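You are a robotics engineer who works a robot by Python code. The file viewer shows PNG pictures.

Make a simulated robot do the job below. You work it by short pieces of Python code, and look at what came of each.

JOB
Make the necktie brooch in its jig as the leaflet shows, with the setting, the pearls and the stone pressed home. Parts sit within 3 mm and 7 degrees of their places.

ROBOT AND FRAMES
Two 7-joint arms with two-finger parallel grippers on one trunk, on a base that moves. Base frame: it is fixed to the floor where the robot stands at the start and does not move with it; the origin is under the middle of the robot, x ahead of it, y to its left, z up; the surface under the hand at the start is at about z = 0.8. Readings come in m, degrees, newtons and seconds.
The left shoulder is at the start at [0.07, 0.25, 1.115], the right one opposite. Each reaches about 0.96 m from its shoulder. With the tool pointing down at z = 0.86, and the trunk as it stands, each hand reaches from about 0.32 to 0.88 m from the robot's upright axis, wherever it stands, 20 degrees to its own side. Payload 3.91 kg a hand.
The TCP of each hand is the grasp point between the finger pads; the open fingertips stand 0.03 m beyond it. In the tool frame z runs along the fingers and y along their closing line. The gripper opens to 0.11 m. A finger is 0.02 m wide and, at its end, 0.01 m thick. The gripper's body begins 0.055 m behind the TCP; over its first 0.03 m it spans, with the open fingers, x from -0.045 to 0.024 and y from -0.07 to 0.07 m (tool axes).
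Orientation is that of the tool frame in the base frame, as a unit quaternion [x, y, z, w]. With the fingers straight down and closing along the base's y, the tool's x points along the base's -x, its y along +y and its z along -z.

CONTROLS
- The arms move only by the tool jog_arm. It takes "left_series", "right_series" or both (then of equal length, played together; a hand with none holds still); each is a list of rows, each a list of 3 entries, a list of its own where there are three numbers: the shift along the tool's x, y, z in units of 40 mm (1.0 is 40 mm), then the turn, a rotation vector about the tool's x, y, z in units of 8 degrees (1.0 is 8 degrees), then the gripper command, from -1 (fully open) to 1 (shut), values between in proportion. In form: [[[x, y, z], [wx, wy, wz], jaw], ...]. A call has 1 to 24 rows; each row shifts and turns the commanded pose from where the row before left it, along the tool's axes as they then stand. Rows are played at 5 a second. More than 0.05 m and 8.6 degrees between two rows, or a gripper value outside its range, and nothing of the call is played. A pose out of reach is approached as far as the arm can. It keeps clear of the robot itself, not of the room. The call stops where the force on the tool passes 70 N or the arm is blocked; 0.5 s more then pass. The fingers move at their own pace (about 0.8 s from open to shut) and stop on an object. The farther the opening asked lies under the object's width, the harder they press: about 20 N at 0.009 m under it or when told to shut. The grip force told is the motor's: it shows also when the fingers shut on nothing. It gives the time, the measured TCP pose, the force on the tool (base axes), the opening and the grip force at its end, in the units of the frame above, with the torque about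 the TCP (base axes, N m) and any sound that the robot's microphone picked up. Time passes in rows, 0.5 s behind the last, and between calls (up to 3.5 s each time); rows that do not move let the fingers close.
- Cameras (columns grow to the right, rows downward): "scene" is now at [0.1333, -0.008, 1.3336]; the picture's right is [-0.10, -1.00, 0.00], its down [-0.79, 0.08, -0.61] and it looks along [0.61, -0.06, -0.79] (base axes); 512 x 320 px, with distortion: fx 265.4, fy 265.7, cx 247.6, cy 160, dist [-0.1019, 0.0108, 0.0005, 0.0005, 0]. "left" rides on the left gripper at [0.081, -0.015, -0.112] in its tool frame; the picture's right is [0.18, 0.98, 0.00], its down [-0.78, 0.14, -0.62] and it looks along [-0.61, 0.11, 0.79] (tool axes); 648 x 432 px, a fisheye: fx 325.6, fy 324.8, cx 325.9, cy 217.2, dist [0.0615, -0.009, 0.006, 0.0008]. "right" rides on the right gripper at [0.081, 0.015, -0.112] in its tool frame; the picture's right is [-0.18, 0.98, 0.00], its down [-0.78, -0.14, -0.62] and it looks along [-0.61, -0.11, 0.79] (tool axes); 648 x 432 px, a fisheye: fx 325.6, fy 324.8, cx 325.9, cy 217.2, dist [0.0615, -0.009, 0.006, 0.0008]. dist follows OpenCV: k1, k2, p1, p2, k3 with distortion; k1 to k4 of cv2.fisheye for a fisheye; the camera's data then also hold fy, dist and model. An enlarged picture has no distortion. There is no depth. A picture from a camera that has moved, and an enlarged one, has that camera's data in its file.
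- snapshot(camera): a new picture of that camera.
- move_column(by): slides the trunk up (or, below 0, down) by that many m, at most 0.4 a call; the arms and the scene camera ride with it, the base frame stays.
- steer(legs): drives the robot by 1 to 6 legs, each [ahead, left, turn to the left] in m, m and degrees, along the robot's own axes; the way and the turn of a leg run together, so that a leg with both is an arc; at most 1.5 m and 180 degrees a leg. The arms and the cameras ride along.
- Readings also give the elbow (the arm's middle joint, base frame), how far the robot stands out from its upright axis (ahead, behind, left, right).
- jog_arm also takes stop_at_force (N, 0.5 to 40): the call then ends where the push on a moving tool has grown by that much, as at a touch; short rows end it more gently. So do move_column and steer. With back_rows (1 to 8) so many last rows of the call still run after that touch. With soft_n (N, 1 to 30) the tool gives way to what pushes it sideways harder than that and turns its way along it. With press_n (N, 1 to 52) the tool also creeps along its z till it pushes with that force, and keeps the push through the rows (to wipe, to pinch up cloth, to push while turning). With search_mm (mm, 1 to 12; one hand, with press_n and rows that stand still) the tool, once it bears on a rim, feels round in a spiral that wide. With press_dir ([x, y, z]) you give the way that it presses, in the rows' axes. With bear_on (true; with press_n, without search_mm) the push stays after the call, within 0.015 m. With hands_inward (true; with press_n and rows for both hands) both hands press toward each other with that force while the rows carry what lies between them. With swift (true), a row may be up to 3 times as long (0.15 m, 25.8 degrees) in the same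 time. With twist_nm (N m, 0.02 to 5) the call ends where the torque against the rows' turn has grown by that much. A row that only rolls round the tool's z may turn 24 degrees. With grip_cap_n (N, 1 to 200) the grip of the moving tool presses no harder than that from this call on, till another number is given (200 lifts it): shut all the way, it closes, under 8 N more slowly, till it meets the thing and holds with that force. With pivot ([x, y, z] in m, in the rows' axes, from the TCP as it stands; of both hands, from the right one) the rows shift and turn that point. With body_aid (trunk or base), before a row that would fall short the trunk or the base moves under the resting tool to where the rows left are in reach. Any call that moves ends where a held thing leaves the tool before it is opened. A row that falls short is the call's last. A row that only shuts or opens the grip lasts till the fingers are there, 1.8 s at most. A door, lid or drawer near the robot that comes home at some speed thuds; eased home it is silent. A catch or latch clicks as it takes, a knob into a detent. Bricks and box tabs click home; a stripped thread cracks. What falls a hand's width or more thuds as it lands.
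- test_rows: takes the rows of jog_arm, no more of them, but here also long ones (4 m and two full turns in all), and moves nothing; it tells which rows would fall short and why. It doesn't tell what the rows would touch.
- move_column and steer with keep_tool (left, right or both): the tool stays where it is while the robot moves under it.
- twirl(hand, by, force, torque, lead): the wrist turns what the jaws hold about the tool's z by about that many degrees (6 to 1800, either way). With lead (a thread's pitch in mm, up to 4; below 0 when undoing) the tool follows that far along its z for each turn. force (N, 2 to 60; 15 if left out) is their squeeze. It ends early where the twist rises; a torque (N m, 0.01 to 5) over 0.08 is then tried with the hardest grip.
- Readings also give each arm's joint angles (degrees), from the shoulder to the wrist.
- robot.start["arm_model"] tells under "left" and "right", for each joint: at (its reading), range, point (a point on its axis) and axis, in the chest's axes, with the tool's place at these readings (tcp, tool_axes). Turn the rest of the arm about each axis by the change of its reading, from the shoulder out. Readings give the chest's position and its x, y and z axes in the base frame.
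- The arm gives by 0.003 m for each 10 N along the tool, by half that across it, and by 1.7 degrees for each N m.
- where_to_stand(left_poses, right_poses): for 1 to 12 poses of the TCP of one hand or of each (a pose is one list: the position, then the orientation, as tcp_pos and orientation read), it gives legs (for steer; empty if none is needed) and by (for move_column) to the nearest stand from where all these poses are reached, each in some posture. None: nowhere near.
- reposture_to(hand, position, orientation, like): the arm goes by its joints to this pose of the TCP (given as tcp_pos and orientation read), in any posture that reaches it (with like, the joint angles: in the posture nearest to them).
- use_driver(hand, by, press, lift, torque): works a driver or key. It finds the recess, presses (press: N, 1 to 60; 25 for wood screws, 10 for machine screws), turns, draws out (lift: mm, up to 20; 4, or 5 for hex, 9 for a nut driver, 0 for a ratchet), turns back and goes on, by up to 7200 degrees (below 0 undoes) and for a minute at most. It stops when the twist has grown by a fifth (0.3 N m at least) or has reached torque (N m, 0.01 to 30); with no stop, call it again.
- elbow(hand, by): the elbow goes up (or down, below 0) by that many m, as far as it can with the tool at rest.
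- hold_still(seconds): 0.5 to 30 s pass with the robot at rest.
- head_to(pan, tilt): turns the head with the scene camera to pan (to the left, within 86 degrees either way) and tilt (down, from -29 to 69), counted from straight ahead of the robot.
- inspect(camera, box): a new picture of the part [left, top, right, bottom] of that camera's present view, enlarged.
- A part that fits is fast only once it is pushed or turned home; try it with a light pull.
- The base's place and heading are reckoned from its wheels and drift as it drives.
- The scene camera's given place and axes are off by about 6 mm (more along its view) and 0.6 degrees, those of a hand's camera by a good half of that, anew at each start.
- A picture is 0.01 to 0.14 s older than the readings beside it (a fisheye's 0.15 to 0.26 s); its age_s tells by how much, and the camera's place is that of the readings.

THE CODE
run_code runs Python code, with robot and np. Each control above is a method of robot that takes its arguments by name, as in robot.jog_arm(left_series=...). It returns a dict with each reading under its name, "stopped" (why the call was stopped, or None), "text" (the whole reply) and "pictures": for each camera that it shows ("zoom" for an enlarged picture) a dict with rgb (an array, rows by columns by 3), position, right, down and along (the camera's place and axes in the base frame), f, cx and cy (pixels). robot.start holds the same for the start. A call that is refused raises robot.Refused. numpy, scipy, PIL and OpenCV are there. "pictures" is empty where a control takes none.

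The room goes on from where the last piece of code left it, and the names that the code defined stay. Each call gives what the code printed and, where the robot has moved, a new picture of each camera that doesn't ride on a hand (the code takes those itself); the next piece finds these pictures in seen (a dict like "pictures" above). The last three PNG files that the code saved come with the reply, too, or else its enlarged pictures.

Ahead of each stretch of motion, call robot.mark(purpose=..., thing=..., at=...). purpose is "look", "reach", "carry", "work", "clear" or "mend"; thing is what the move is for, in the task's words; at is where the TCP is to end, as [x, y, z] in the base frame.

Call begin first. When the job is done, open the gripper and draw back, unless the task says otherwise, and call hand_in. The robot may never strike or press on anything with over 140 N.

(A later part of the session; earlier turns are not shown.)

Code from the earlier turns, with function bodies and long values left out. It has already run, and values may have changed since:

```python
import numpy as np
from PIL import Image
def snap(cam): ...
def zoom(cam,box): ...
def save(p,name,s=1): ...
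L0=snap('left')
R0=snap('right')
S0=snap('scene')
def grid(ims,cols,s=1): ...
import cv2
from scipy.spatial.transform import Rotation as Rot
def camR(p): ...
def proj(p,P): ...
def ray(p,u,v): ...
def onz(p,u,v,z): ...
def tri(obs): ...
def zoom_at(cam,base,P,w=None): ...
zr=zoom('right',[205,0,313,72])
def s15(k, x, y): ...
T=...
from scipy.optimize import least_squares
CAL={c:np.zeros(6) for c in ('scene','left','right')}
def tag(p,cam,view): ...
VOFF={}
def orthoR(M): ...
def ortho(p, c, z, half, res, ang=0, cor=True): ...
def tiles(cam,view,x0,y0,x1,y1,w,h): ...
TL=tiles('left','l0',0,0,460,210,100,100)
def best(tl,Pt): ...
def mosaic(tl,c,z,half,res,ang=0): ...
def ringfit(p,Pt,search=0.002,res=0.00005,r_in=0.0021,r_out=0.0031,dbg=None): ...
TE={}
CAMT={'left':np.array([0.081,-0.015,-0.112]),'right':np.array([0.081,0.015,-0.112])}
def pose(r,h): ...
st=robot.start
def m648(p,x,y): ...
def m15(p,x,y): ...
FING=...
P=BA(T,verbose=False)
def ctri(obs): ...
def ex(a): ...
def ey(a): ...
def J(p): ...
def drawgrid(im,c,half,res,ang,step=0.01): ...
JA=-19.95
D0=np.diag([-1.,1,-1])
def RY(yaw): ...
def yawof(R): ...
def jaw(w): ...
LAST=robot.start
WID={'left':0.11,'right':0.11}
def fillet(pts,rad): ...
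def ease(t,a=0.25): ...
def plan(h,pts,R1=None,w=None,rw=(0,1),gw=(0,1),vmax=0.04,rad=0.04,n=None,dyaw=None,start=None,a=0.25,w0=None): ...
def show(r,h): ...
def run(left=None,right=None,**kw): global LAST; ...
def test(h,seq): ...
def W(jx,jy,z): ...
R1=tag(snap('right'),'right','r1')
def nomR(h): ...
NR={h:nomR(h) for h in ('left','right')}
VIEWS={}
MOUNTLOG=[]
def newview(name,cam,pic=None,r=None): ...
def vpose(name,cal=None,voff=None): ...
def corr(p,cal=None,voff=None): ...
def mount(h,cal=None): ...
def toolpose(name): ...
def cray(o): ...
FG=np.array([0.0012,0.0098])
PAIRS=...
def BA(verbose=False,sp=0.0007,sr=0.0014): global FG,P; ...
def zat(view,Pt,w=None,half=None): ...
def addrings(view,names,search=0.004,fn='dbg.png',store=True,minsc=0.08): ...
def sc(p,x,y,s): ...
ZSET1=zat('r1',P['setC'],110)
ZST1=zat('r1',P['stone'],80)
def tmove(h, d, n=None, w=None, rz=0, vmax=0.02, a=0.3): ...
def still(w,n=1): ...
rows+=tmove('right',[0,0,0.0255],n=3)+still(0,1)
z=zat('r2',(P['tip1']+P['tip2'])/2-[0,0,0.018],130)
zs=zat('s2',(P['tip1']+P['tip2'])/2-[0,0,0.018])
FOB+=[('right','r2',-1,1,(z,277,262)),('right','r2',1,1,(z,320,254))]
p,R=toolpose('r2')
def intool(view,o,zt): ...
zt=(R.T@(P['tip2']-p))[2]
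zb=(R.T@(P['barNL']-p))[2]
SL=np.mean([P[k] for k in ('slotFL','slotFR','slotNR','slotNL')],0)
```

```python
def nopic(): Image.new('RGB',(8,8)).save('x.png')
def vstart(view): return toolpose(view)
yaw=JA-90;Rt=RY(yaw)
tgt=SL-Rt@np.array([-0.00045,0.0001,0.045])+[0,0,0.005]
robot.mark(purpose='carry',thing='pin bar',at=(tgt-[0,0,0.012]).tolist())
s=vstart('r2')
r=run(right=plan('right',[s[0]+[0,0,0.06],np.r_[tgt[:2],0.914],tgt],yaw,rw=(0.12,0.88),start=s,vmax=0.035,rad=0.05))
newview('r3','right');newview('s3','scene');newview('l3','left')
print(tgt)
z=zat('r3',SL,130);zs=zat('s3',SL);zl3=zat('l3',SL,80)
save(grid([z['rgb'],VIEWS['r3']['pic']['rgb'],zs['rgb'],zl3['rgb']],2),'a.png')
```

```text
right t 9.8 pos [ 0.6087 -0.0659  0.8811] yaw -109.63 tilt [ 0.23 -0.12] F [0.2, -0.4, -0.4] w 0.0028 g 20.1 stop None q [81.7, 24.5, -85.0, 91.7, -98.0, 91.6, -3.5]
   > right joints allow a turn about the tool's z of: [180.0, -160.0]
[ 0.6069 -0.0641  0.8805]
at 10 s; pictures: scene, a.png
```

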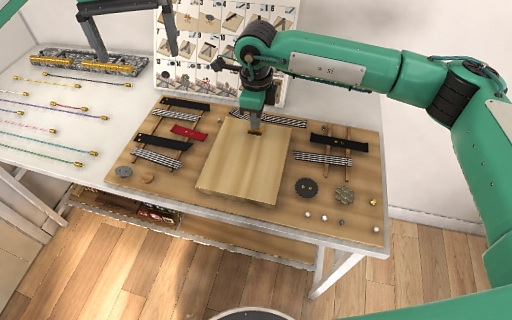

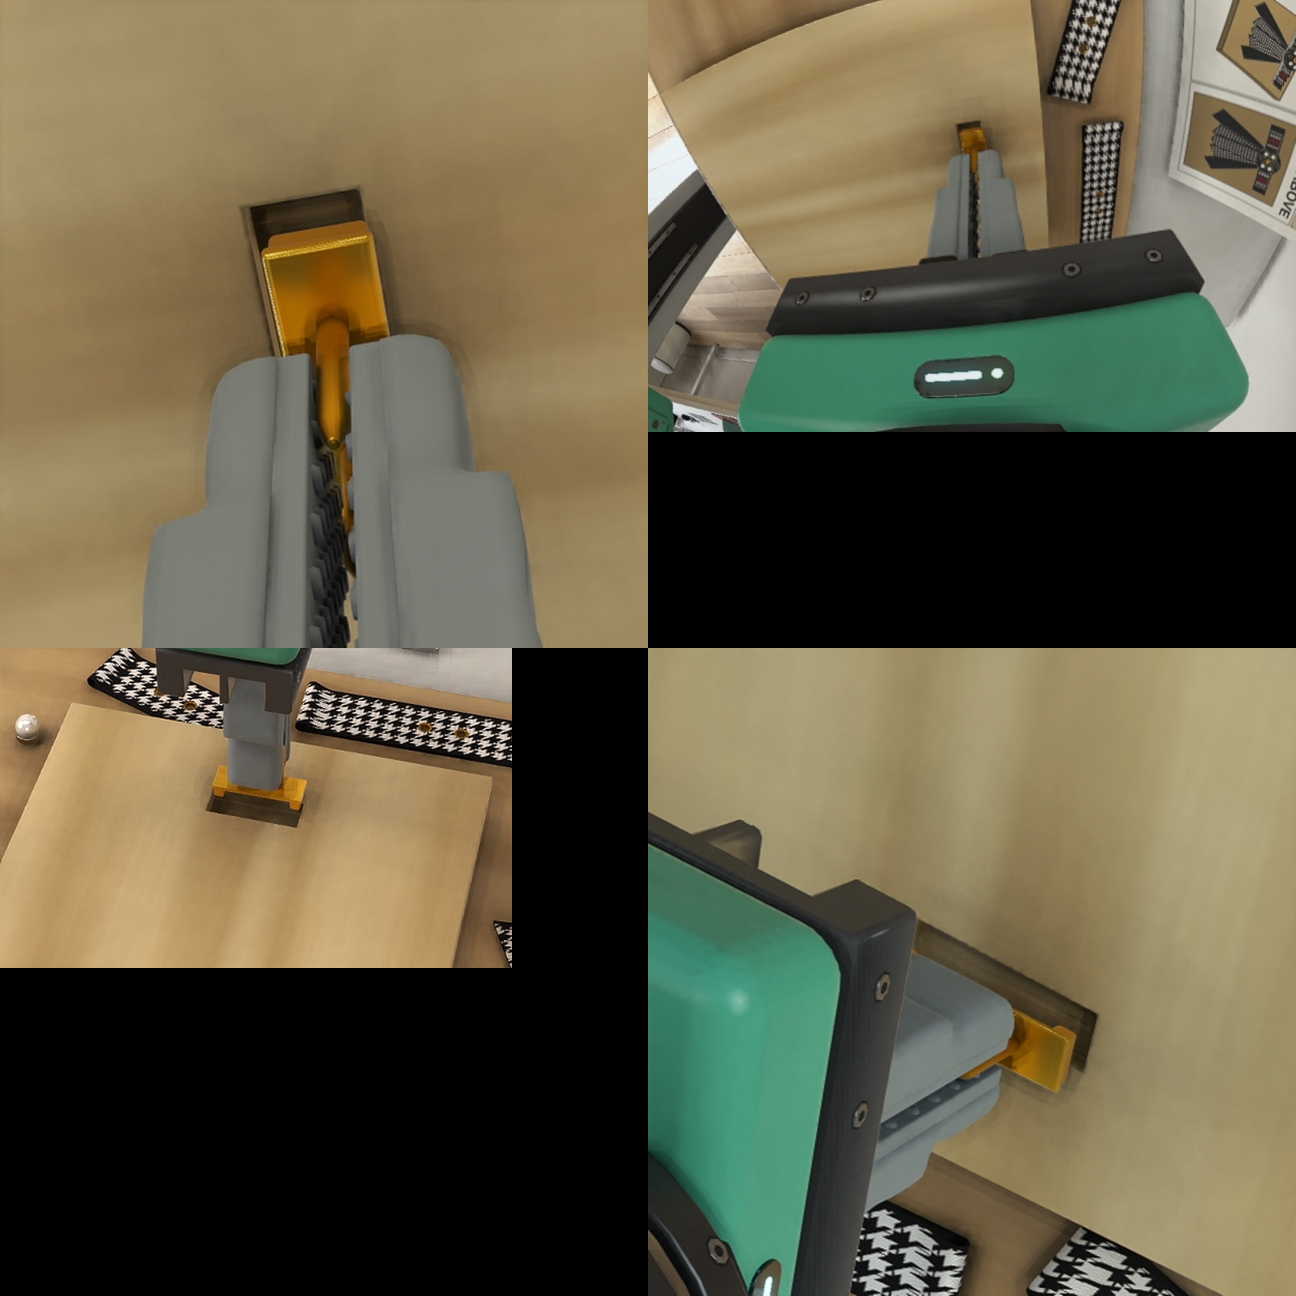

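```python
P['hs1']=onz(corr(TE['hs1'][0][0]),*TE['hs1'][0][1:],P['hs2'][2]);T['hs1']=TE['hs1']
PAIRS.insert(0,('hs1','hs2'))
T['slotNL']+=[(z,242,206),m648(zl3,1098,1014)];T['slotFL']+=[(z,361,186),m648(zl3,1085,1071)];T['slotNR']+=[m648(zl3,918,920),m648(zs,299,827)];T['slotNL']+=[m648(zs,206,810)]
addrings('r3',['hs1','hs2','hl1','hl2'],fn='d1.png')
addrings('l3',['red1','red2','bB1','bB2','bA1','fe1','fe2','hC1','hA1'],fn=None)
addrings('s3',['ro1','ro2','ht1','ht2','red1','red2','bB1','bA1','fe1','hl1','bl1'],fn=None)
BA()
SL=np.mean([P[k] for k in ('slotFL','slotFR','slotNR','slotNL')],0);print(SL)
p,R=toolpose('r3');print(p,yawof(R),np.degrees(R[:2,2]))
for k in ('slotFL','slotFR','slotNR','slotNL'):print(k,R.T@(P[k]-p)*1000)
print('SL',R.T@(SL-p)*1000)
print('tip2',intool('r3',(z,333,443),zt)*1000,'corners',intool('r3',(z,262,255),zb)*1000,intool('r3',(z,374,235),zb)*1000)
print('bar corners tri',[R.T@(ctri(o)[0]-p)*1000 for o in ([(z,262,255),m648(zl3,1066,1035),m648(zs,213,781)],[(z,374,235),m648(zl3,1057,1090),m648(zs,220,766)])])
a=tag(zoom('right',[525,85,645,205]),'right','r3');b=tag(zoom('right',[560,0,648,100]),'right','r3')
save(grid([np.rot90(a['rgb']),np.rot90(b['rgb'])],2),'a.png')
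```

```text
hs1 sc 0.38 [-0.1  -1.05]; hs2 sc 0.39 [-0.4 -1. ]; hl1 sc 0.35 [-0.35 -0.45]; hl2 sc 0.36 [-0.4 -0.5]; 
red1 sc 0.35 [-1.3  -0.75]; red2 sc 0.35 [-1.2 -0.7]; bB1 sc 0.31 [-1.25 -0.75]; bB2 sc 0.31 [-1.25 -0.75]; bA1 sc 0.29 [-1.2 -0.9]; fe1 sc 0.14 [-1.15 -0.45]; fe2 sc 0.12 [-1.2  -0.55]; hC1 sc 0.28 [-1.3 -0.8]; hA1 sc 0.25 [-1.15 -0.7 ]; 
ro1 sc 0.22 [ 0.   -0.25]; ro2 sc 0.23 [-0.05 -0.35]; ht1 sc 0.18 [ 0.05 -0.25]; ht2 sc 0.19 [ 0.1 -0.3]; red1 sc 0.22 [-0.05 -0.25]; red2 sc 0.21 [-0.1 -0.3]; bB1 sc 0.17 [-0.15 -0.25]; bA1 sc 0.14 [ 0.  -0.5]; fe1 sc 0.13 [-0.05 -0.35]; hl1 sc 0.11 [ 0.1 -0.3]; bl1 sc 0.23 [-0.05 -0.4 ]; 
scene [-2.69 -1.87 10.05] [-0.09 -0.39  0.17] sd [1.1  1.18 0.9 ] [0.12 0.11 0.09]
left [-1.56  0.03  4.98] [-0.16 -0.37  0.09] sd [0.35 0.33 0.32] [0.11 0.11 0.06]
right [-2.76  1.7  -2.97] [-0.09  0.14  0.04] sd [0.27 0.34 0.33] [0.12 0.09 0.06]
FG [0.8974 9.8535] rms 0.5 worst [('slotNR', 'l3', np.float64(2.7)), ('slotNR', 'l0', np.float64(1.9)), ('slotNR', 's3', np.float64(1.6)), ('barFL', 'r0', np.float64(1.1))] fing [0.4 1.3 0.1 1.2 0.6 0.4 0.8 0.6 0.9 1.6 0.2 0.6 0.3 0.6 0.4 0.3 0.2 0.7]
[ 0.6068 -0.0651  0.8301]
[ 0.6082 -0.0648  0.8819] -109.744193926585 [ 0.2272 -0.1131]
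slotFL [17.8377  5.0767 51.6752]
slotFR [-19.4632   4.9004  51.3095]
slotNR [-19.3682  -7.2458  52.936 ]
slotNL [18.027  -8.4344 51.1134]
SL [-0.7417 -1.4258 51.7585]
tip2 [ 7.4767 -0.0843 13.9738] corners [17.4532 -5.8402 38.074 ] [17.5446  6.1996 38.074 ]
bar corners tri [array([16.7237, -5.724 , 37.955 ]), array([16.4629,  6.4006, 40.4336])]
at 10 s; pictures: d1.png, a.png
```

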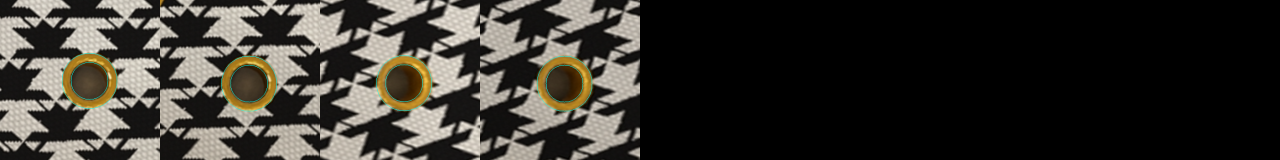

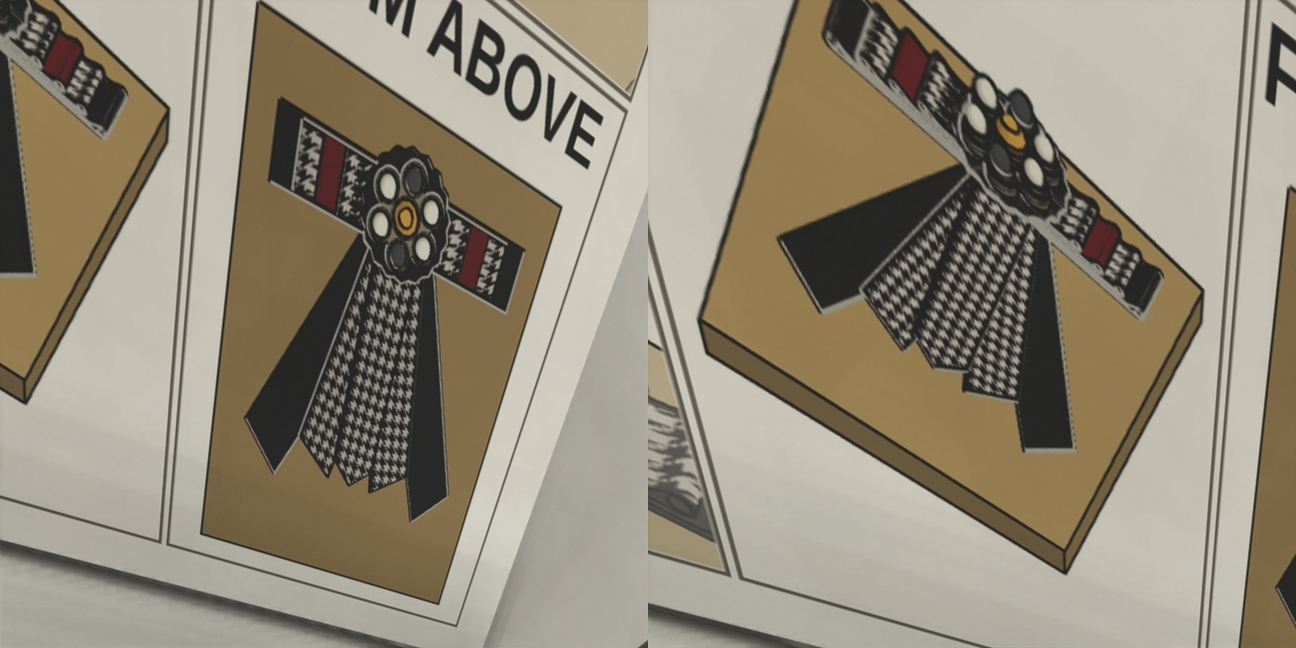

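```python
T['slotNR']=[o for o in T['slotNR'] if o[0]['view']!='l3']
LEAFTOP=a
BA()
SL=np.mean([P[k] for k in ('slotFL','slotFR','slotNR','slotNL')],0);p,R=toolpose('r3');d=R.T@(SL-p);print(SL,d*1000)
rows=tmove('right',[d[0]+0.0005,d[1]-0.0001,0.003],n=2,rz=0.2)+tmove('right',[0,0,0.0115],n=6,a=0.1)
r=run(right=rows,stop_at_force=3)
newview('r4','right');newview('s4','scene')
addrings('r4',['hs2','hl1','hl2'],fn=None)
z=zat('r4',SL,130);zs=zat('s4',SL)
save(grid([z['rgb'],zs['rgb']],2),'a.png')
```

```text
scene [-2.62 -1.9   9.92] [-0.1  -0.4   0.17] sd [1.1  1.18 0.9 ] [0.12 0.11 0.09]
left [-1.67 -0.01  4.96] [-0.17 -0.33  0.1 ] sd [0.35 0.33 0.32] [0.11 0.11 0.06]
right [-2.79  1.68 -2.98] [-0.09  0.15  0.05] sd [0.28 0.34 0.33] [0.12 0.09 0.06]
FG [0.9017 9.8555] rms 0.39 worst [('slotFL', 'l3', np.float64(1.1)), ('barFL', 'r0', np.float64(1.1)), ('slotNR', 's3', np.float64(1.1)), ('slotFL', 's0', np.float64(0.9))] fing [0.4 1.3 0.1 1.1 0.6 0.4 0.8 0.6 0.9 1.6 0.3 0.6 0.3 0.5 0.4 0.3 0.3 0.7]
[ 0.6067 -0.0651  0.8304] [-0.8435 -1.574  51.5117]
right t 12.1 pos [ 0.6065 -0.065   0.869 ] yaw -110.20 tilt [ 0.2  -0.28] F [0.1, 0.1, 0.5] w 0.0028 g 19.6 stop stopped in row 8 (right hand): the force on the tool changed by as much as was asked; the commanded pose now lies on the row's line, as far along as the tool got q [80.8, 24.3, -85.5, 91.6, -98.8, 90.8, -2.9]
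   > right joints allow a turn about the tool's z of: [180.0, -160.0]
   > stopped in row 8 (right hand): the force on the tool changed by as much as was asked; the commanded pose now lies on the row's line, as far along as the tool got
hs2 sc 0.41 [ 0.   -0.45]; hl1 sc 0.34 [-0.05 -0.95]; hl2 sc 0.37 [ 0.  -0.9];
at 12 s; pictures: scene, a.png
```

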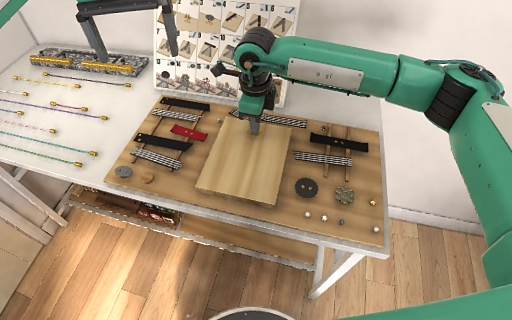

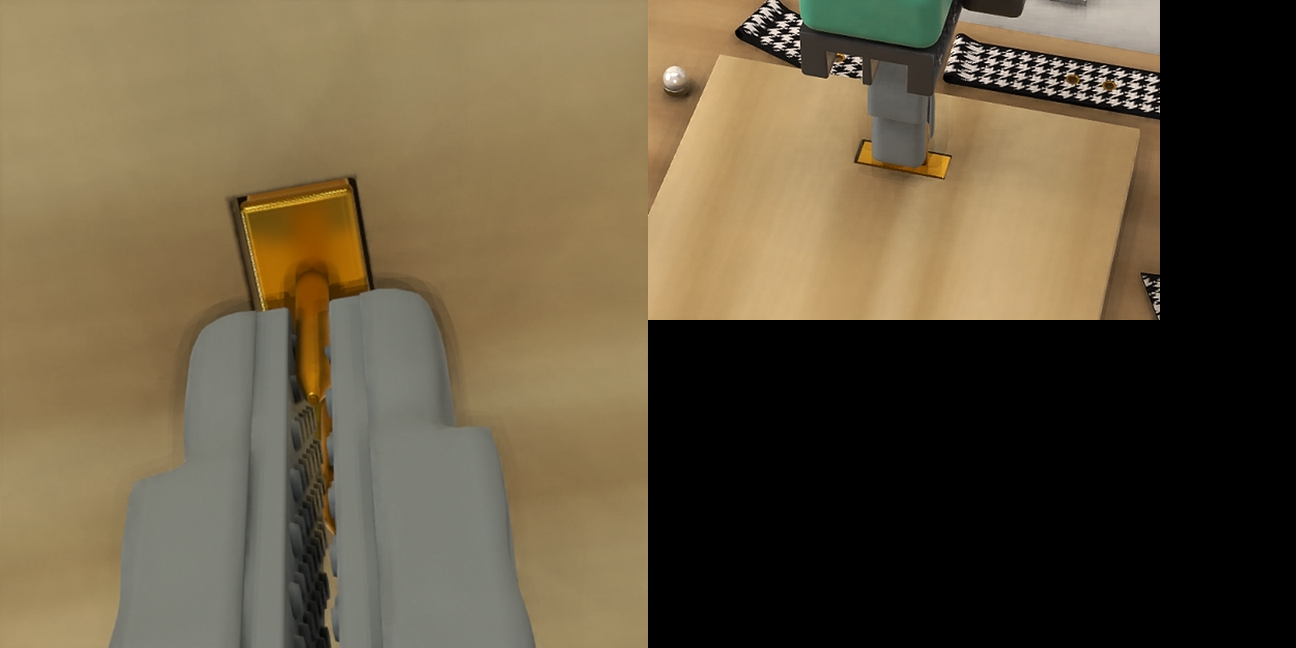

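```python
def J(p): p=np.array(p)-SL;return np.array([p@ex(JA),p@ey(JA),p[2]])*1000
def ortho_show(tl,c,z,half,res,ang=None):
    ang=JA if ang is None else ang
    o,back=mosaic(tl,c,z,half,res,ang);return drawgrid(o,c,half,res,ang),back
c=W(-45,225,0.818)
o,backL=ortho_show(TL,c,P['bB1'][2]-0.0003,(0.165,0.105),0.00025)
save(o,'a.png')
for k in ('bA1','bA2','hA1','hA2','bB1','bB2','hC1','hC2','fe1','fe2','red1','red2','ht1','ht2','bl1','bl2','hl1','hl2','hs1','hs2','ro1','ro2'):print(k,J(P[k]).round(2))
```

```text
bA1 [ 82.97 292.09 -12.54]
bA2 [ 68.45 298.9  -12.57]
hA1 [ 32.26 297.13 -12.36]
hA2 [ 16.6  293.83 -12.34]
bB1 [-70.43 298.98 -12.49]
bB2 [-84.96 292.24 -12.49]
hC1 [-114.91  279.09  -12.4 ]
hC2 [-130.79  280.98  -12.44]
fe1 [-186.73  289.05  -12.48]
fe2 [-186.77  273.03  -12.49]
red1 [-32.59 163.99 -11.62]
red2 [-30.55 179.89 -11.64]
ht1 [ -22.46 -236.67   -6.64]
ht2 [ -38.15 -233.56   -7.  ]
bl1 [  31.27 -223.17  -10.98]
bl2 [  31.31 -207.16  -10.99]
hl1 [ 81.87 -72.29 -19.19]
hl2 [ 81.81 -56.31 -19.19]
hs1 [ 75.69  61.39 -19.34]
hs2 [ 70.15  46.36 -19.31]
ro1 [-123.6  -141.71  -11.51]
ro2 [-123.63 -157.7   -11.49]
at 12 s; pictures: a.png
```

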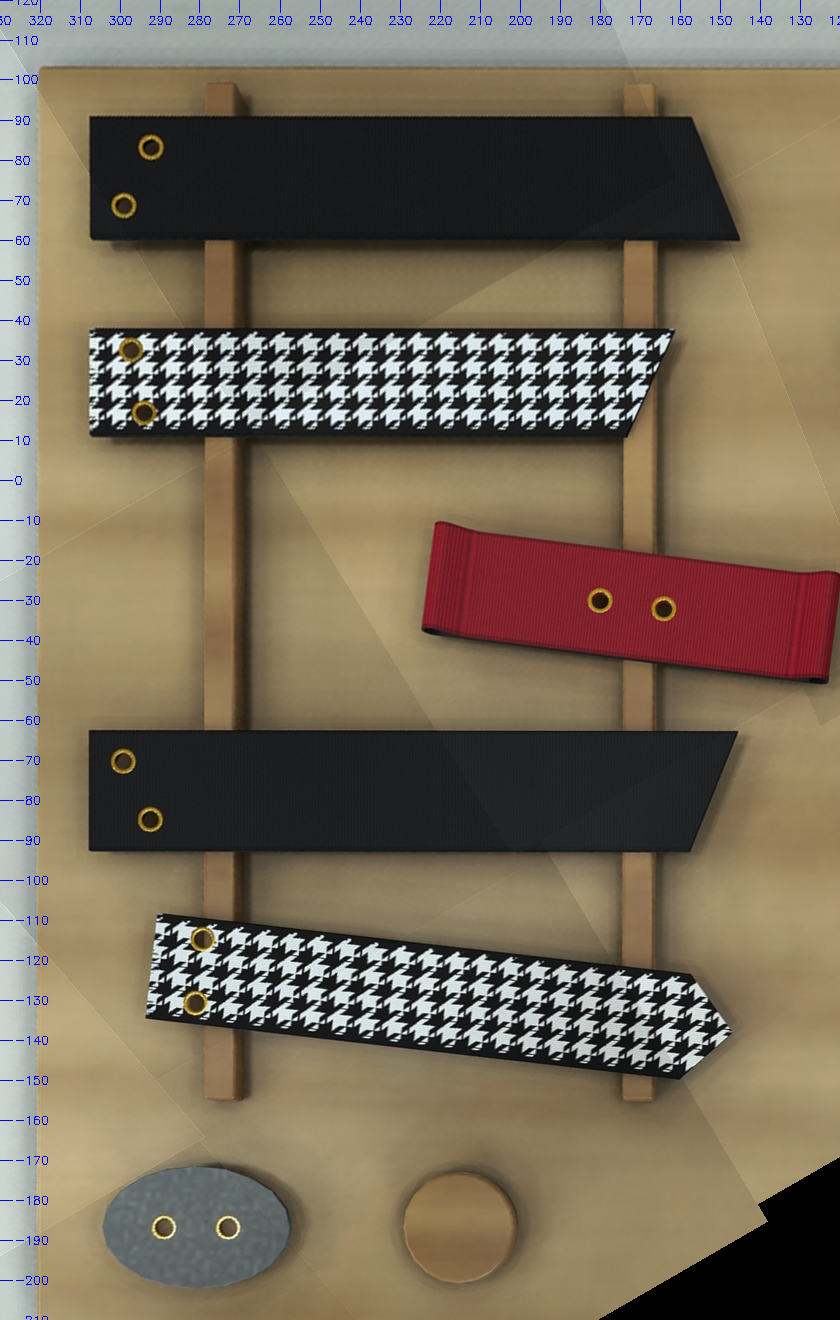

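```python
robot.mark(purpose='clear',thing='pin bar',at=[0.5,-0.29,0.93])
r=run(right=still(0.016,1))
newview('r5','right');addrings('r5',['hs2','hl1','hl2'],fn=None)
zt5=zat('r5',SL+[0,0,0.015],100)
fe=(P['fe1']+P['fe2'])/2
tl=fe+[0,0,0.029+0.015]
pr,_=pose(LAST,'right')
rr=plan('right',[pr+[0,0,0.06],[0.50,-0.29,0.94]],-108,w=0.034,gw=(0.3,0.9),n=16,rad=0.04)
ll=plan('left',[tl+[0,0,0.07],tl],JA,w=0.056,gw=(0.1,0.85),rw=(0,0.85),n=16,rad=0.08)
print(max(np.linalg.norm(x[0]) for x in rr)*40,max(np.linalg.norm(x[0]) for x in ll)*40)
robot.mark(purpose='reach',thing='felt backing',at=(tl-[0,0,0.019]).tolist())
r=run(left=ll,right=rr)
newview('l6','left');newview('s6','scene');newview('r6','right')
zs6=zat('s6',SL+[0,0,0.015]);zf=zat('l6',fe,180)
save(grid([zt5['rgb'],zf['rgb'],zs6['rgb'],VIEWS['l6']['pic']['rgb']],2),'a.png')
```

```text
right t 12.8 pos [ 0.6064 -0.0652  0.8691] yaw -110.20 tilt [ 0.1  -0.35] F [-0.7, 0.5, -0.2] w 0.0165 g 0.0 stop None q [80.8, 24.4, -85.5, 91.6, -98.8, 90.9, -2.9]
   > right joints allow a turn about the tool's z of: [180.0, -160.0]
hs2 sc 0.41 [-0.1  -1.15]; hl1 sc 0.35 [-0.15 -1.75]; hl2 sc 0.37 [-0.15 -1.65]; 
24.548271038332096 24.50153389402732
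left t 17.1 pos [0.5276 0.2648 0.8662] yaw -20.28 tilt [-0.07  0.25] F [0.7, -0.5, 0.2] w 0.0562 g 0.1 stop None q [82.1, 55.0, -90.1, 113.1, 83.0, -85.9, 38.1]
   > left joints allow a turn about the tool's z of: [210.0, -130.0]
   > right joints allow a turn about the tool's z of: [180.0, -150.0]
right t 17.1 pos [ 0.4999 -0.2908  0.9378] yaw -108.07 tilt [0.05 0.32] F [0.3, 0.5, -0.4] w 0.0333 g 0.0 stop None q [82.0, 60.9, -78.8, 118.7, -91.5, 95.2, -14.6]
   > left joints allow a turn about the tool's z of: [210.0, -130.0]
   > right joints allow a turn about the tool's z of: [180.0, -150.0]
at 17 s; pictures: scene, a.png
```

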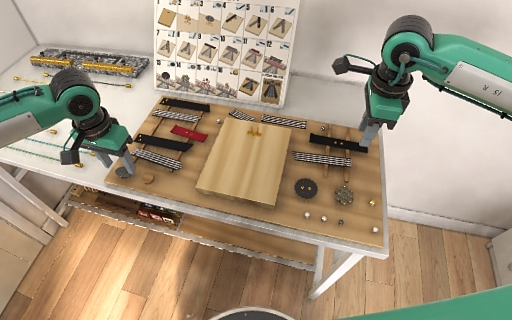

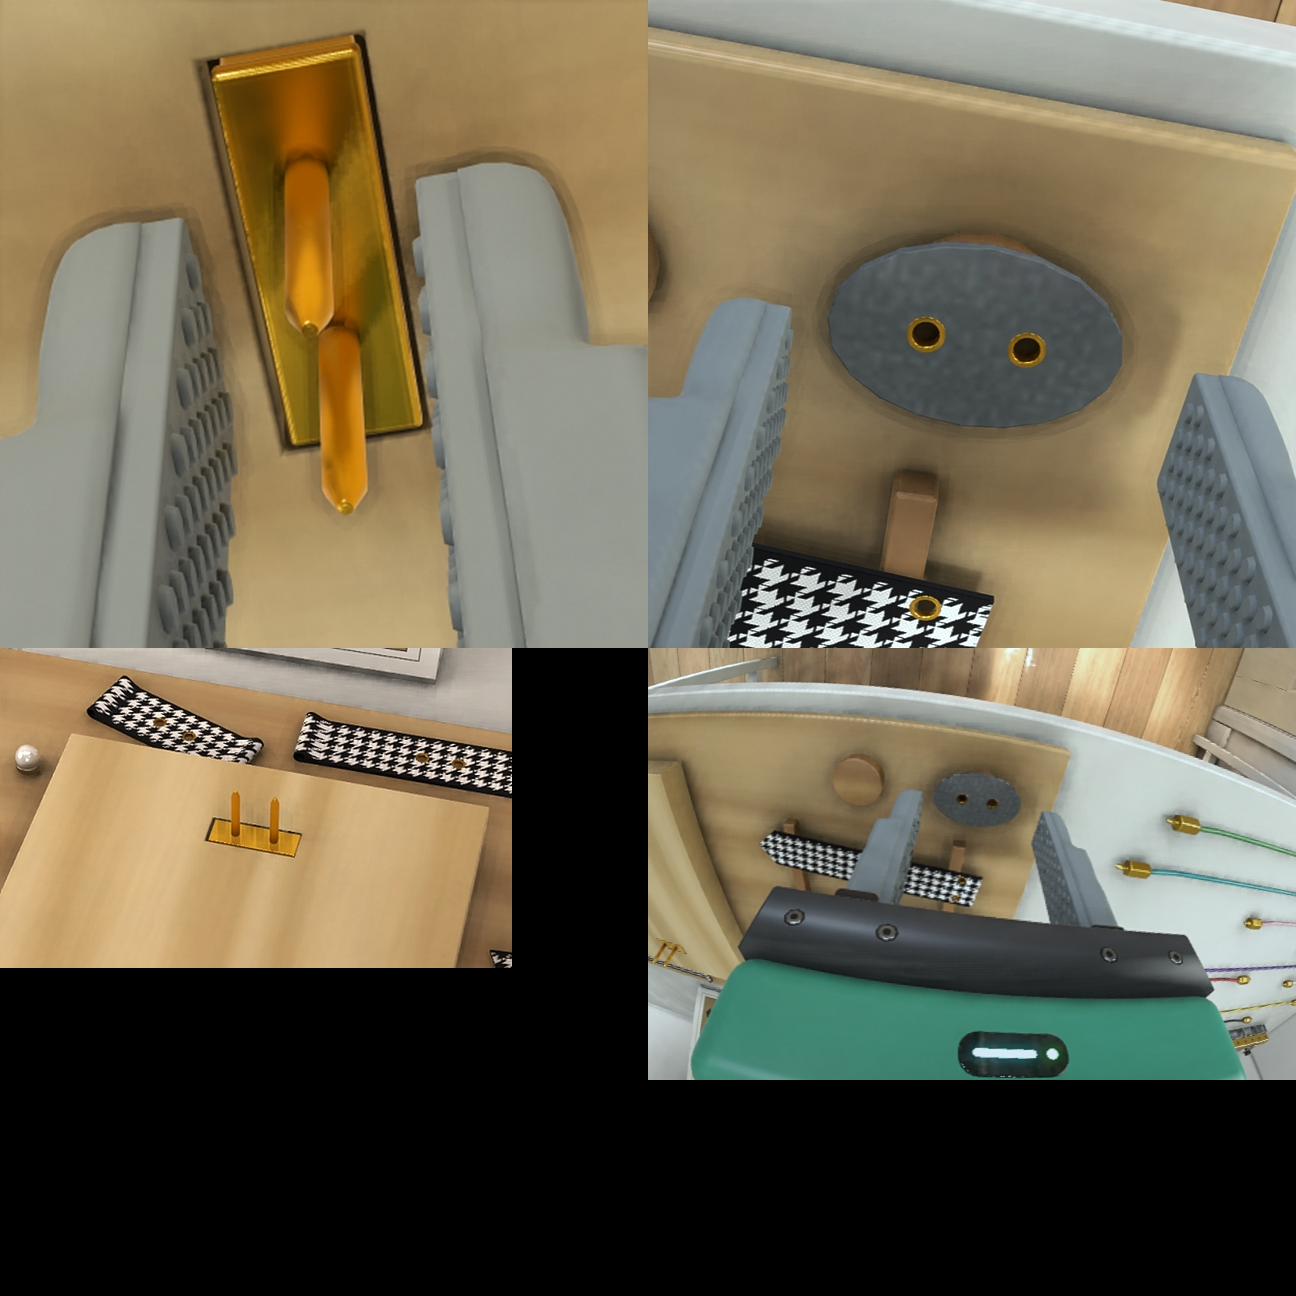

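```python
T['pL']=[(zt5,310,330),m648(zs6,235,792.5)];T['pR']=[(zt5,347,507),m648(zs6,275,797.5)]
T['slotNL']+=[(zt5,201,60)];T['slotFL']+=[(zt5,362,33)];T['slotFR']+=[(zt5,431,427)];T['slotNR']+=[(zt5,283,450)]
FOB+=[('left','l6',-1,1,m648(zf,793,307)),('left','l6',1,1,m648(zf,1197,374)),('left','l6',1,-1,m648(zf,1157,487)),('right','r5',-1,1,(zt5,181,218)),('right','r5',1,1,(zt5,416,180))]
T['jFL']=[m648(zs6,71,734),m648(zs,720,55)];T['jFR']=[m648(zs6,489,807),m648(zs,1140,129)]
addrings('s4',['ro1','ro2','red1','bB1','bA1','fe1','hl1','bl1'],fn=None)
addrings('s6',['ro1','ro2','ht2','red1','red2','bB1','bA1','hl1','bl1','hs1'],fn=None)
addrings('l6',['fe1','fe2','hC1','hC2'],fn='d1.png')
addrings('r6',['ht1','ht2','bl1','bl2','ro1','ro2'],fn=None)
# jig far corners from first left view
def pick(tl,Pt): p=best(tl,Pt);return p
o2,b2=mosaic(TL,W(50,0,0.83),SL[2],(0.03,0.11),0.0002,JA)
a=[zoom('scene',[x,y,x+60,y+40])['rgb'] for x,y in ((152,8),(152,34))]
save(grid([grid(a,2),o2],1),'a.png')
```

```text
ro1 sc 0.23 [-1.25  1.2 ]; ro2 sc 0.23 [-1.2  1.2]; red1 sc 0.23 [-2.8 -0.5]; bB1 sc 0.17 [-2.95 -1.5 ]; bA1 sc 0.13 [-4.  -1.4]; fe1 sc 0.12 [-2.05 -1.75]; hl1 sc 0.11 [-2.8  1.2]; bl1 sc 0.22 [-2.1   1.95]; 
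ro1 sc 0.23 [-0.05 -0.15]; ro2 sc 0.22 [-0.05 -0.25]; ht2 sc 0.19 [-0.15 -0.25]; red1 sc 0.22 [0.1 0. ]; red2 sc 0.21 [-0.05 -0.15]; bB1 sc 0.16 [-0.1  -0.15]; bA1 sc 0.13 [ 0.1  -0.35]; hl1 sc 0.11 [ 0.05 -0.25]; bl1 sc 0.21 [ 0.05 -0.2 ]; hs1 sc 0.11 [-0.05 -0.25]; 
fe1 sc 0.42 [-0.2  1. ]; fe2 sc 0.43 [-0.35  0.75]; hC1 sc 0.37 [0.5  0.65]; hC2 sc 0.35 [0.35 0.75]; 
ht1 sc 0.38 [-0.05  0.75]; ht2 sc 0.33 [-0.05  0.7 ]; bl1 sc 0.23 [0.15 0.9 ]; bl2 sc 0.25 [0.1  0.95]; ro1 not in view
ro2 sc 0.35 [-0.55  0.9 ];
at 17 s; pictures: d1.png, a.png
```

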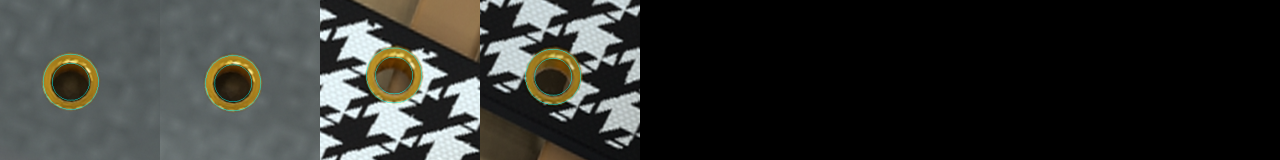

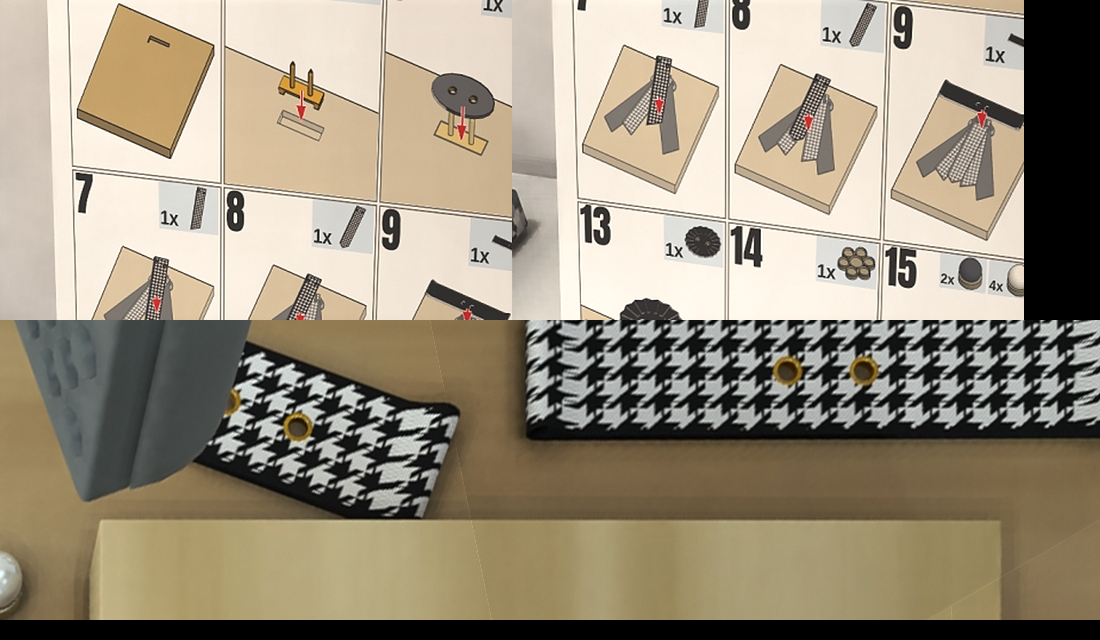

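```python
for k in T:T[k]=[o for o in T[k] if o[0]['view']!='s4']
def obs_from(tl,Q):
    p=best(tl,Q);u,v=proj(corr(p),Q)[0];return (p,u,v)
T['jFL'].append(obs_from(TL,b2(100,200)));T['jFR'].append(obs_from(TL,b2(1001,201)))
BA(True)
SL=np.mean([P[k] for k in ('slotFL','slotFR','slotNR','slotNL')],0);print(SL)
for k in ('pL','pR','jFL','jFR','slotFL','slotFR','slotNR','slotNL','fe1','fe2','bB1','red1','hl1','ro1'):print(k,J(P[k]).round(2))
def rel(view,Q): p,R=toolpose(view);return R.T@(np.array(Q)-p)
print(toolpose('l6')[0],[rel('l6',P[k])*1000 for k in ('fe1','fe2')])
for m in MOUNTLOG:print(m[0],((m[1]-CAMT[m[0]])*1000).round(1),np.degrees(m[2]).round(2))
nopic()
```

```text
scene [-1.76 -1.93  9.75] [-0.08 -0.49  0.14] sd [0.96 1.08 0.79] [0.11 0.09 0.07]
left [-1.99 -0.04  4.86] [-0.16 -0.25  0.07] sd [0.29 0.29 0.3 ] [0.1  0.09 0.06]
right [-2.95  1.6  -3.03] [-0.11  0.2   0.05] sd [0.24 0.3  0.31] [0.1  0.08 0.06]
FG [0.9139 9.8924] rms 0.47 worst [('slotNR', 's3', np.float64(1.9)), ('slotNL', 'r3', np.float64(1.8)), ('slotFL', 'r3', np.float64(1.7)), ('slotNL', 'r5', np.float64(1.4))] fing [0.6 1.5 0.6 1.8 0.5 0.8 0.8 0.5 0.8 1.7 0.3 0.6 0.3 0.4 0.3 0.2 0.4 0.8 2.3 0.8 1.4 0.9 0.5]
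l0 [-0.24 -0.71  0.8 ] [-0.06 -0.04 -0.01]
l3 [0.47 0.13 0.28] [-0.   -0.03  0.02]
l6 [ 0.58 -0.84 -0.7 ] [-0.02  0.01 -0.04]
r0 [ 0.07 -0.39 -0.31] [-0.01  0.02  0.05]
r1 [-0.79 -0.27 -0.15] [-0.    0.03 -0.02]
r2 [0.16 0.45 0.43] [ 0.01 -0.02  0.02]
r3 [-0.32  0.94  0.75] [-0.02  0.01  0.03]
r4 [-0.08  0.33 -0.37] [ 0.03  0.   -0.01]
r5 [ 0.02  0.99 -0.39] [ 0.04 -0.   -0.  ]
r6 [-0.01 -0.55 -0.21] [-0.03 -0.01 -0.06]
s0 [0.07 0.27 0.04] [-0.    0.   -0.02]
s2 [ 0.01 -0.09 -0.07] [ 0.01 -0.01  0.01]
s3 [0.01 0.04 0.07] [0.01 0.   0.  ]
s6 [ 0.1  -0.14 -0.1 ] [ 0.02 -0.    0.01]
[ 0.6064 -0.0647  0.831 ]
pL [ 0.03  7.32 24.32]
pR [ 0.13 -8.34 24.89]
jFL [39.78 89.88  0.04]
jFR [ 39.56 -89.9    0.56]
slotFL [ 6.58 18.68 -0.05]
slotFR [  6.65 -18.67   0.13]
slotNR [ -6.73 -18.68   0.14]
slotNL [-6.5  18.67 -0.22]
fe1 [-186.85  288.64  -12.36]
fe2 [-186.92  272.53  -12.38]
bB1 [-70.65 298.66 -12.32]
red1 [-32.66 163.79 -11.55]
hl1 [ 82.03 -72.21 -19.33]
ro1 [-123.27 -141.85  -11.65]
[0.5277 0.2636 0.8646] [array([ 0.7651,  6.7679, 45.9523]), array([ 0.7294, -9.343 , 45.9205])]
left [ 0.3  2.3 -0. ] [-0.08  0.02  0.07]
right [-1.3 -0.5 -0.5] [-0.03 -0.11  0.13]
right [ 0.1 -0.1  0.2] [ 0.   0.1 -0. ]
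right [-0.5 -0.5  1.5] [ 0.18 -0.1   0.12]
right [ 0.5 -0.8 -0.4] [ 0.03 -0.17  0.21]
left [-0.   2.3 -1.2] [ 0.08 -0.09  0.02]
right [-0.6 -0.1 -0.7] [ 0.03 -0.15  0.01]
right [-0.7 -0.2 -0.8] [ 0.09 -0.14  0.02]
left [ 0.7 -0.9  1.8] [ 0.03  0.02 -0.05]
right [ 0.6  0.  -1. ] [ 0.01 -0.03  0.13]
at 17 s; pictures: x.png
```

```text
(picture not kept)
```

```python
VIEWT={}
_nv=newview
def newview(name,cam,pic=None,r=None):
    VIEWT[name]=LAST['time'];return _nv(name,cam,pic,r)
_zat=zat
def zat(view,Pt,w=None):
    assert VIEWT.get(view)==LAST['time'],'stale view'
    return _zat(view,Pt,w)
def locate(view,obs,sp=0.0007,sr=0.0014,quiet=False):
    # pose of one view from known landmarks; obs: name -> (pic,u,v)
    ks=list(obs);cr=[cray(obs[k]) for k in ks];od=np.array([c[0] for c in cr]);X=np.array([P[k] for k in ks])
    def f(x):
        pc,Rc=vpose(view,voff={view:x});q=(X-pc)@Rc;D=np.linalg.norm(q,axis=1)[:,None]
        return np.r_[((q/D-od)*D/0.00012).ravel(),x/np.array([sp]*3+[sr]*3)]
    s=least_squares(f,np.zeros(6),x_scale=1e-3,loss='soft_l1',f_scale=2);VOFF[view]=s.x
    e=np.linalg.norm(s.fun[:-6].reshape(-1,3),axis=1)*0.12
    if not quiet:print('locate',view,(s.x[:3]*1000).round(2),np.degrees(s.x[3:]).round(2),'res mm',dict(zip(ks,e.round(2).tolist())))
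def heldrings(view,guess,search=0.003,dbg=None):
    # guess: tool-frame points; returns tool-frame ring centres at the guessed z
    p,R=toolpose(view);out=[];obs=[]
    for g in guess:
        Q=p+R@np.array(g);z=zat(view,Q,70);ob,s_,_=ringfit(z,Q,search=search,res=0.00004,dbg=dbg);obs.append(ob);out.append(intool(view,ob,g[2]))
        if s_<0.15:print('weak ring',s_)
    out=np.array(out);print('held',(out*1000).round(2).tolist(),'spacing %.2f'%(np.linalg.norm(out[0]-out[1])*1000))
    return out,obs
d=(rel('l6',P['fe1'])+rel('l6',P['fe2']))/2
dz=d[2]+0.0016+0.0015-0.029
rows=tmove('left',[d[0],d[1],dz],n=4,w=0.052)
r=run(left=rows+still(0.030,1),grip_cap_n=10)
newview('l7','left')
o=addrings('l7',['hC1','hC2'],fn=None,store=False);locate('l7',o)
zt=rel('l7',P['fe1'])[2];print('ring z',zt)
dbg=[];HE,ob=heldrings('l7',[[0,0.008,zt],[0,-0.008,zt]],dbg=dbg)
newview('s7','scene')
save(grid([zat('l7',fe,180)['rgb'],zat('s7',fe)['rgb']],2),'a.png')
```

```text
left t 18.9 pos [0.5268 0.2615 0.8426] yaw -20.28 tilt [0. 0.] F [0.0, -0.4, 0.0] w 0.046 g 9.1 stop None q [81.5, 54.7, -92.3, 112.6, 81.7, -83.2, 38.3]
   > left joints allow a turn about the tool's z of: [210.0, -130.0]
hC1 sc 0.00 [-4.35  0.9 ]; hC2 sc 0.36 [-1.25  0.7 ]; 
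locate l7 [ 0.48 -0.47  0.59] [-0.02 -0.03 -0.01] res mm {'hC2': 0.02}
ring z 0.02477552141023037
held [[-0.38, 8.01, 24.78], [-0.51, -8.11, 24.78]] spacing 16.12
at 19 s; pictures: scene, a.png
```

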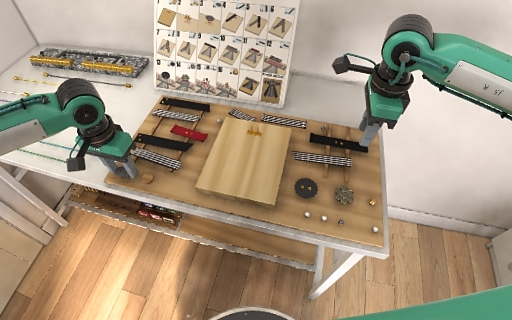

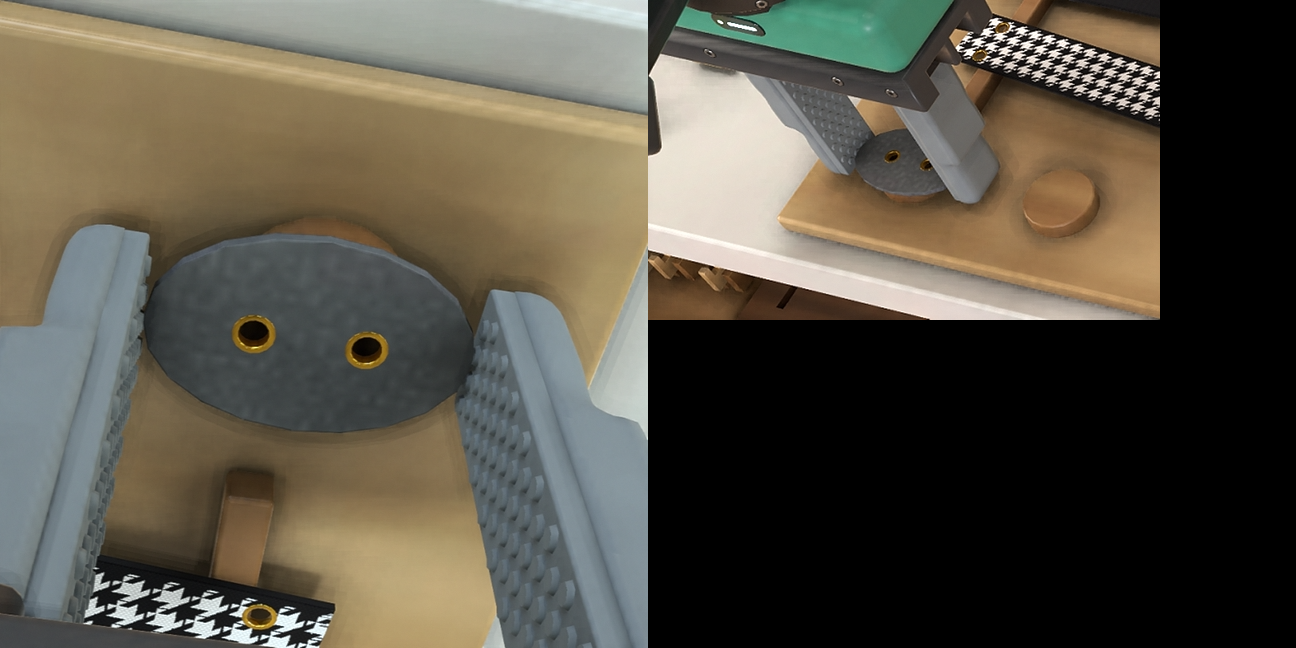

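```python
def posts(): return (P['pL']+P['pR'])/2
def place_pose(HE,near_yaw,above,back=0.0,thick=0.0016):
    # tool pose that puts held eyelets over the posts (eyelet line along the jig's y)
    e=HE[0]-HE[1];best_=None
    ew=D0@e;a=np.degrees(np.arctan2(ew[1],ew[0]))
    for k in range(-3,4):
        y=JA+90-a+180*k
        if best_ is None or abs(y-near_yaw)<abs(best_-near_yaw):best_=y
    R=RY(best_);m=HE.mean(0)
    return posts()-R@(m+[-back,0,thick])+[0,0,above],best_
tgt,yaw=place_pose(HE,JA,0.004,back=0.022);print(tgt,yaw)
robot.mark(purpose='carry',thing='felt backing',at=(place_pose(HE,JA,-0.021)[0]).tolist())
s=toolpose('l7')
r=run(left=plan('left',[s[0]+[0,0,0.05],np.r_[tgt[:2]+0.03*ex(JA+150)[:2],0.897],tgt],yaw,start=s,vmax=0.035,rad=0.04))
newview('l8','left');newview('s8','scene')
dbg=[];HE2,ob=heldrings('l8',HE,dbg=dbg)
z=zat('l8',posts(),100);zs=zat('s8',posts())
def marks(z,pts,col=(0,255,255)):
    im=z['rgb'].copy()
    for u,v in proj(corr(z),pts):
        if abs(u)<5000 and abs(v)<5000:cv2.circle(im,(int(round(u)),int(round(v))),2,col,-1)
    return im
LM=[P[k] for k in ('pL','pR','slotFL','slotFR','slotNL','slotNR','jFL','jFR')]
save(grid([marks(z,LM),VIEWS['l8']['pic']['rgb'],marks(zs,LM)],3),'a.png')
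```

```text
[ 0.5852 -0.0573  0.886 ] -20.41328312734916
left t 22.1 pos [ 0.5861 -0.0591  0.8861] yaw -20.28 tilt [0.02 0.11] F [0.4, 0.2, -0.1] w 0.046 g 8.9 stop None q [85.6, 9.3, -90.3, 84.2, 85.7, -88.4, 54.7]
   > left joints allow a turn about the tool's z of: [220.0, -120.0]
held [[-0.37, 8.05, 24.78], [-0.55, -8.1, 24.78]] spacing 16.15
at 22 s; pictures: scene, a.png
```

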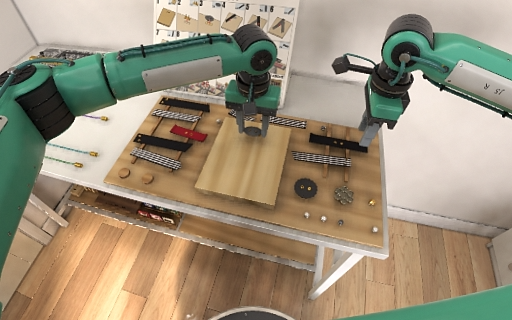

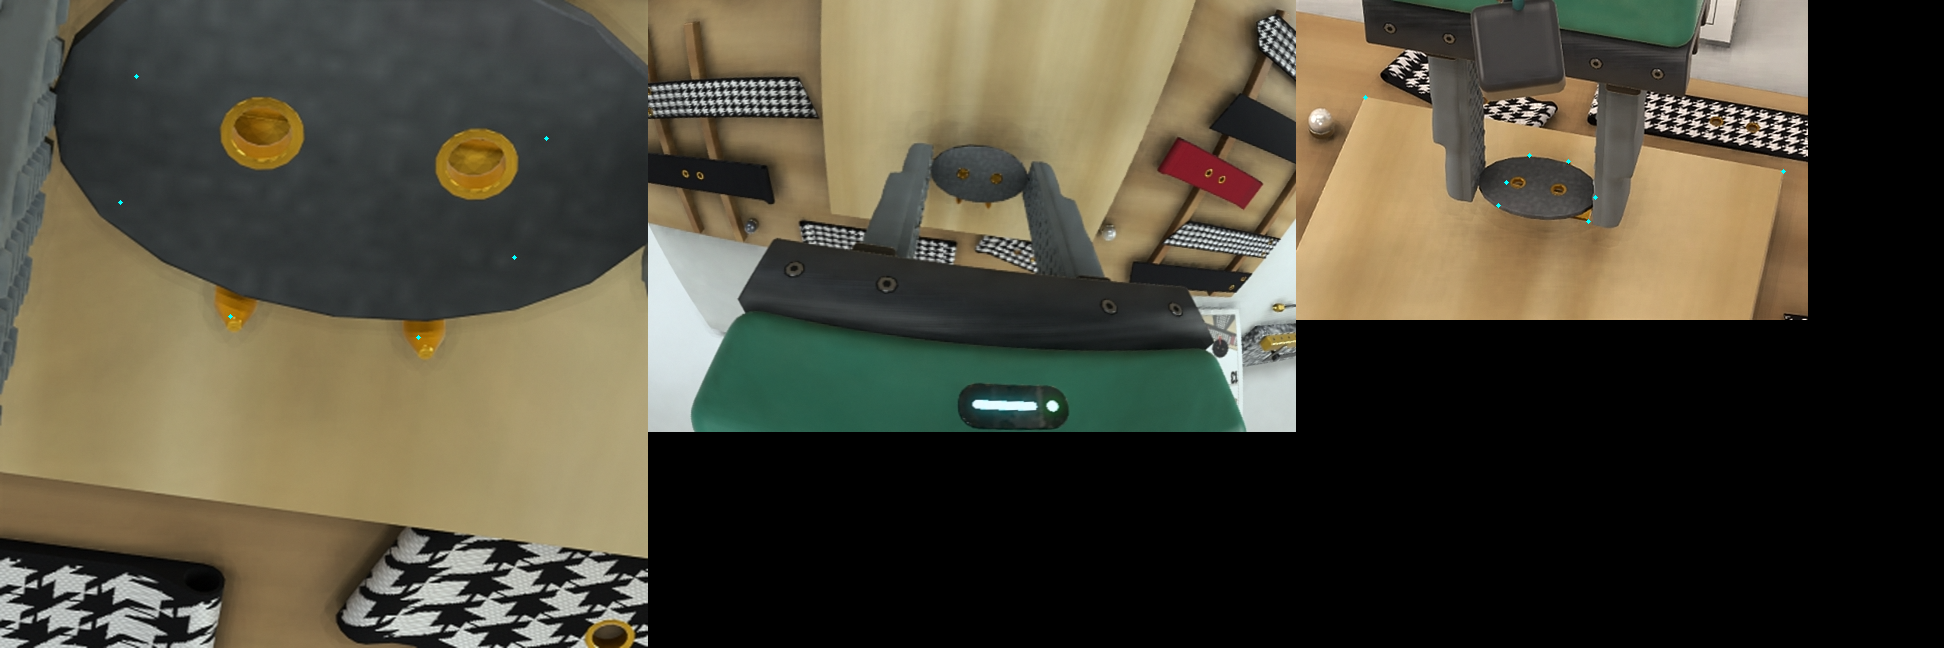

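```python
T['pR'].append((z,235,324));T['pL'].append((z,425,351))
addrings('l8',['red1','red2','bl1','bl2','bA2','hA2','hs2'],fn='d1.png')
addrings('s8',['ro1','ro2','red1','bB2','hC1','hl1','bl1'],fn=None)
BA()
SL=np.mean([P[k] for k in ('slotFL','slotFR','slotNR','slotNL')],0)
for k in ('pL','pR'):print(k,J(P[k]).round(2),rel('l8',P[k])*1000)
p,R=toolpose('l8');print(p,yawof(R),np.degrees(R[:2,2]))
for g,o in zip(HE2,ob):
    o2,s_,Q=ringfit(zs,p+R@g);X,res=ctri([o,o2]);print(rel('l8',X)*1000,res*1000)
```

```text
red1 sc 0.36 [1.6  0.05]; red2 sc 0.34 [1.65 0.1 ]; bl1 sc 0.33 [0.7 0.6]; bl2 sc 0.34 [0.65 0.55]; bA2 sc 0.19 [2.6  0.65]; hA2 sc 0.18 [2.2  0.45]; hs2 sc 0.36 [ 1.25 -0.1 ]; 
ro1 sc 0.22 [-0.05  0.  ]; ro2 sc 0.23 [-0.1  0.1]; red1 sc 0.23 [-0.1  -0.05]; bB2 sc 0.17 [ 0.   -0.15]; hC1 sc 0.13 [0.05 0.1 ]; hl1 sc 0.12 [ 0.  -0.1]; bl1 sc 0.22 [-0.05 -0.15]; 
scene [-1.6  -1.89  9.78] [-0.07 -0.51  0.15] sd [0.93 1.03 0.75] [0.1  0.09 0.07]
left [-2.03  0.03  4.79] [-0.14 -0.23  0.05] sd [0.25 0.27 0.3 ] [0.09 0.08 0.06]
right [-3.03  1.55 -3.04] [-0.13  0.22  0.08] sd [0.23 0.3  0.31] [0.1  0.08 0.05]
FG [0.9221 9.8961] rms 0.47 worst [('slotNR', 's3', np.float64(2.0)), ('slotNL', 'r3', np.float64(1.8)), ('slotFL', 'r3', np.float64(1.8)), ('slotNL', 'r5', np.float64(1.4))] fing [0.8 1.6 0.7 2.  0.5 0.9 0.8 0.5 0.7 1.7 0.4 0.5 0.3 0.3 0.3 0.2 0.4 0.8 2.1 0.7 1.3 0.9 0.5]
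pL [ 0.04  7.6  24.72] [-22.0308   8.7838  30.3058]
pR [ 0.06 -8.35 24.76] [-22.0898  -7.1663  30.2717]
[ 0.5855 -0.0582  0.8861] -20.104196712874675 [-0.1006  0.0109]
[ 1.303   7.4197 21.917 ] [0.101 0.101]
[ 0.9295 -8.3912 22.1471] [0.1331 0.1331]
at 22 s; pictures: d1.png
```

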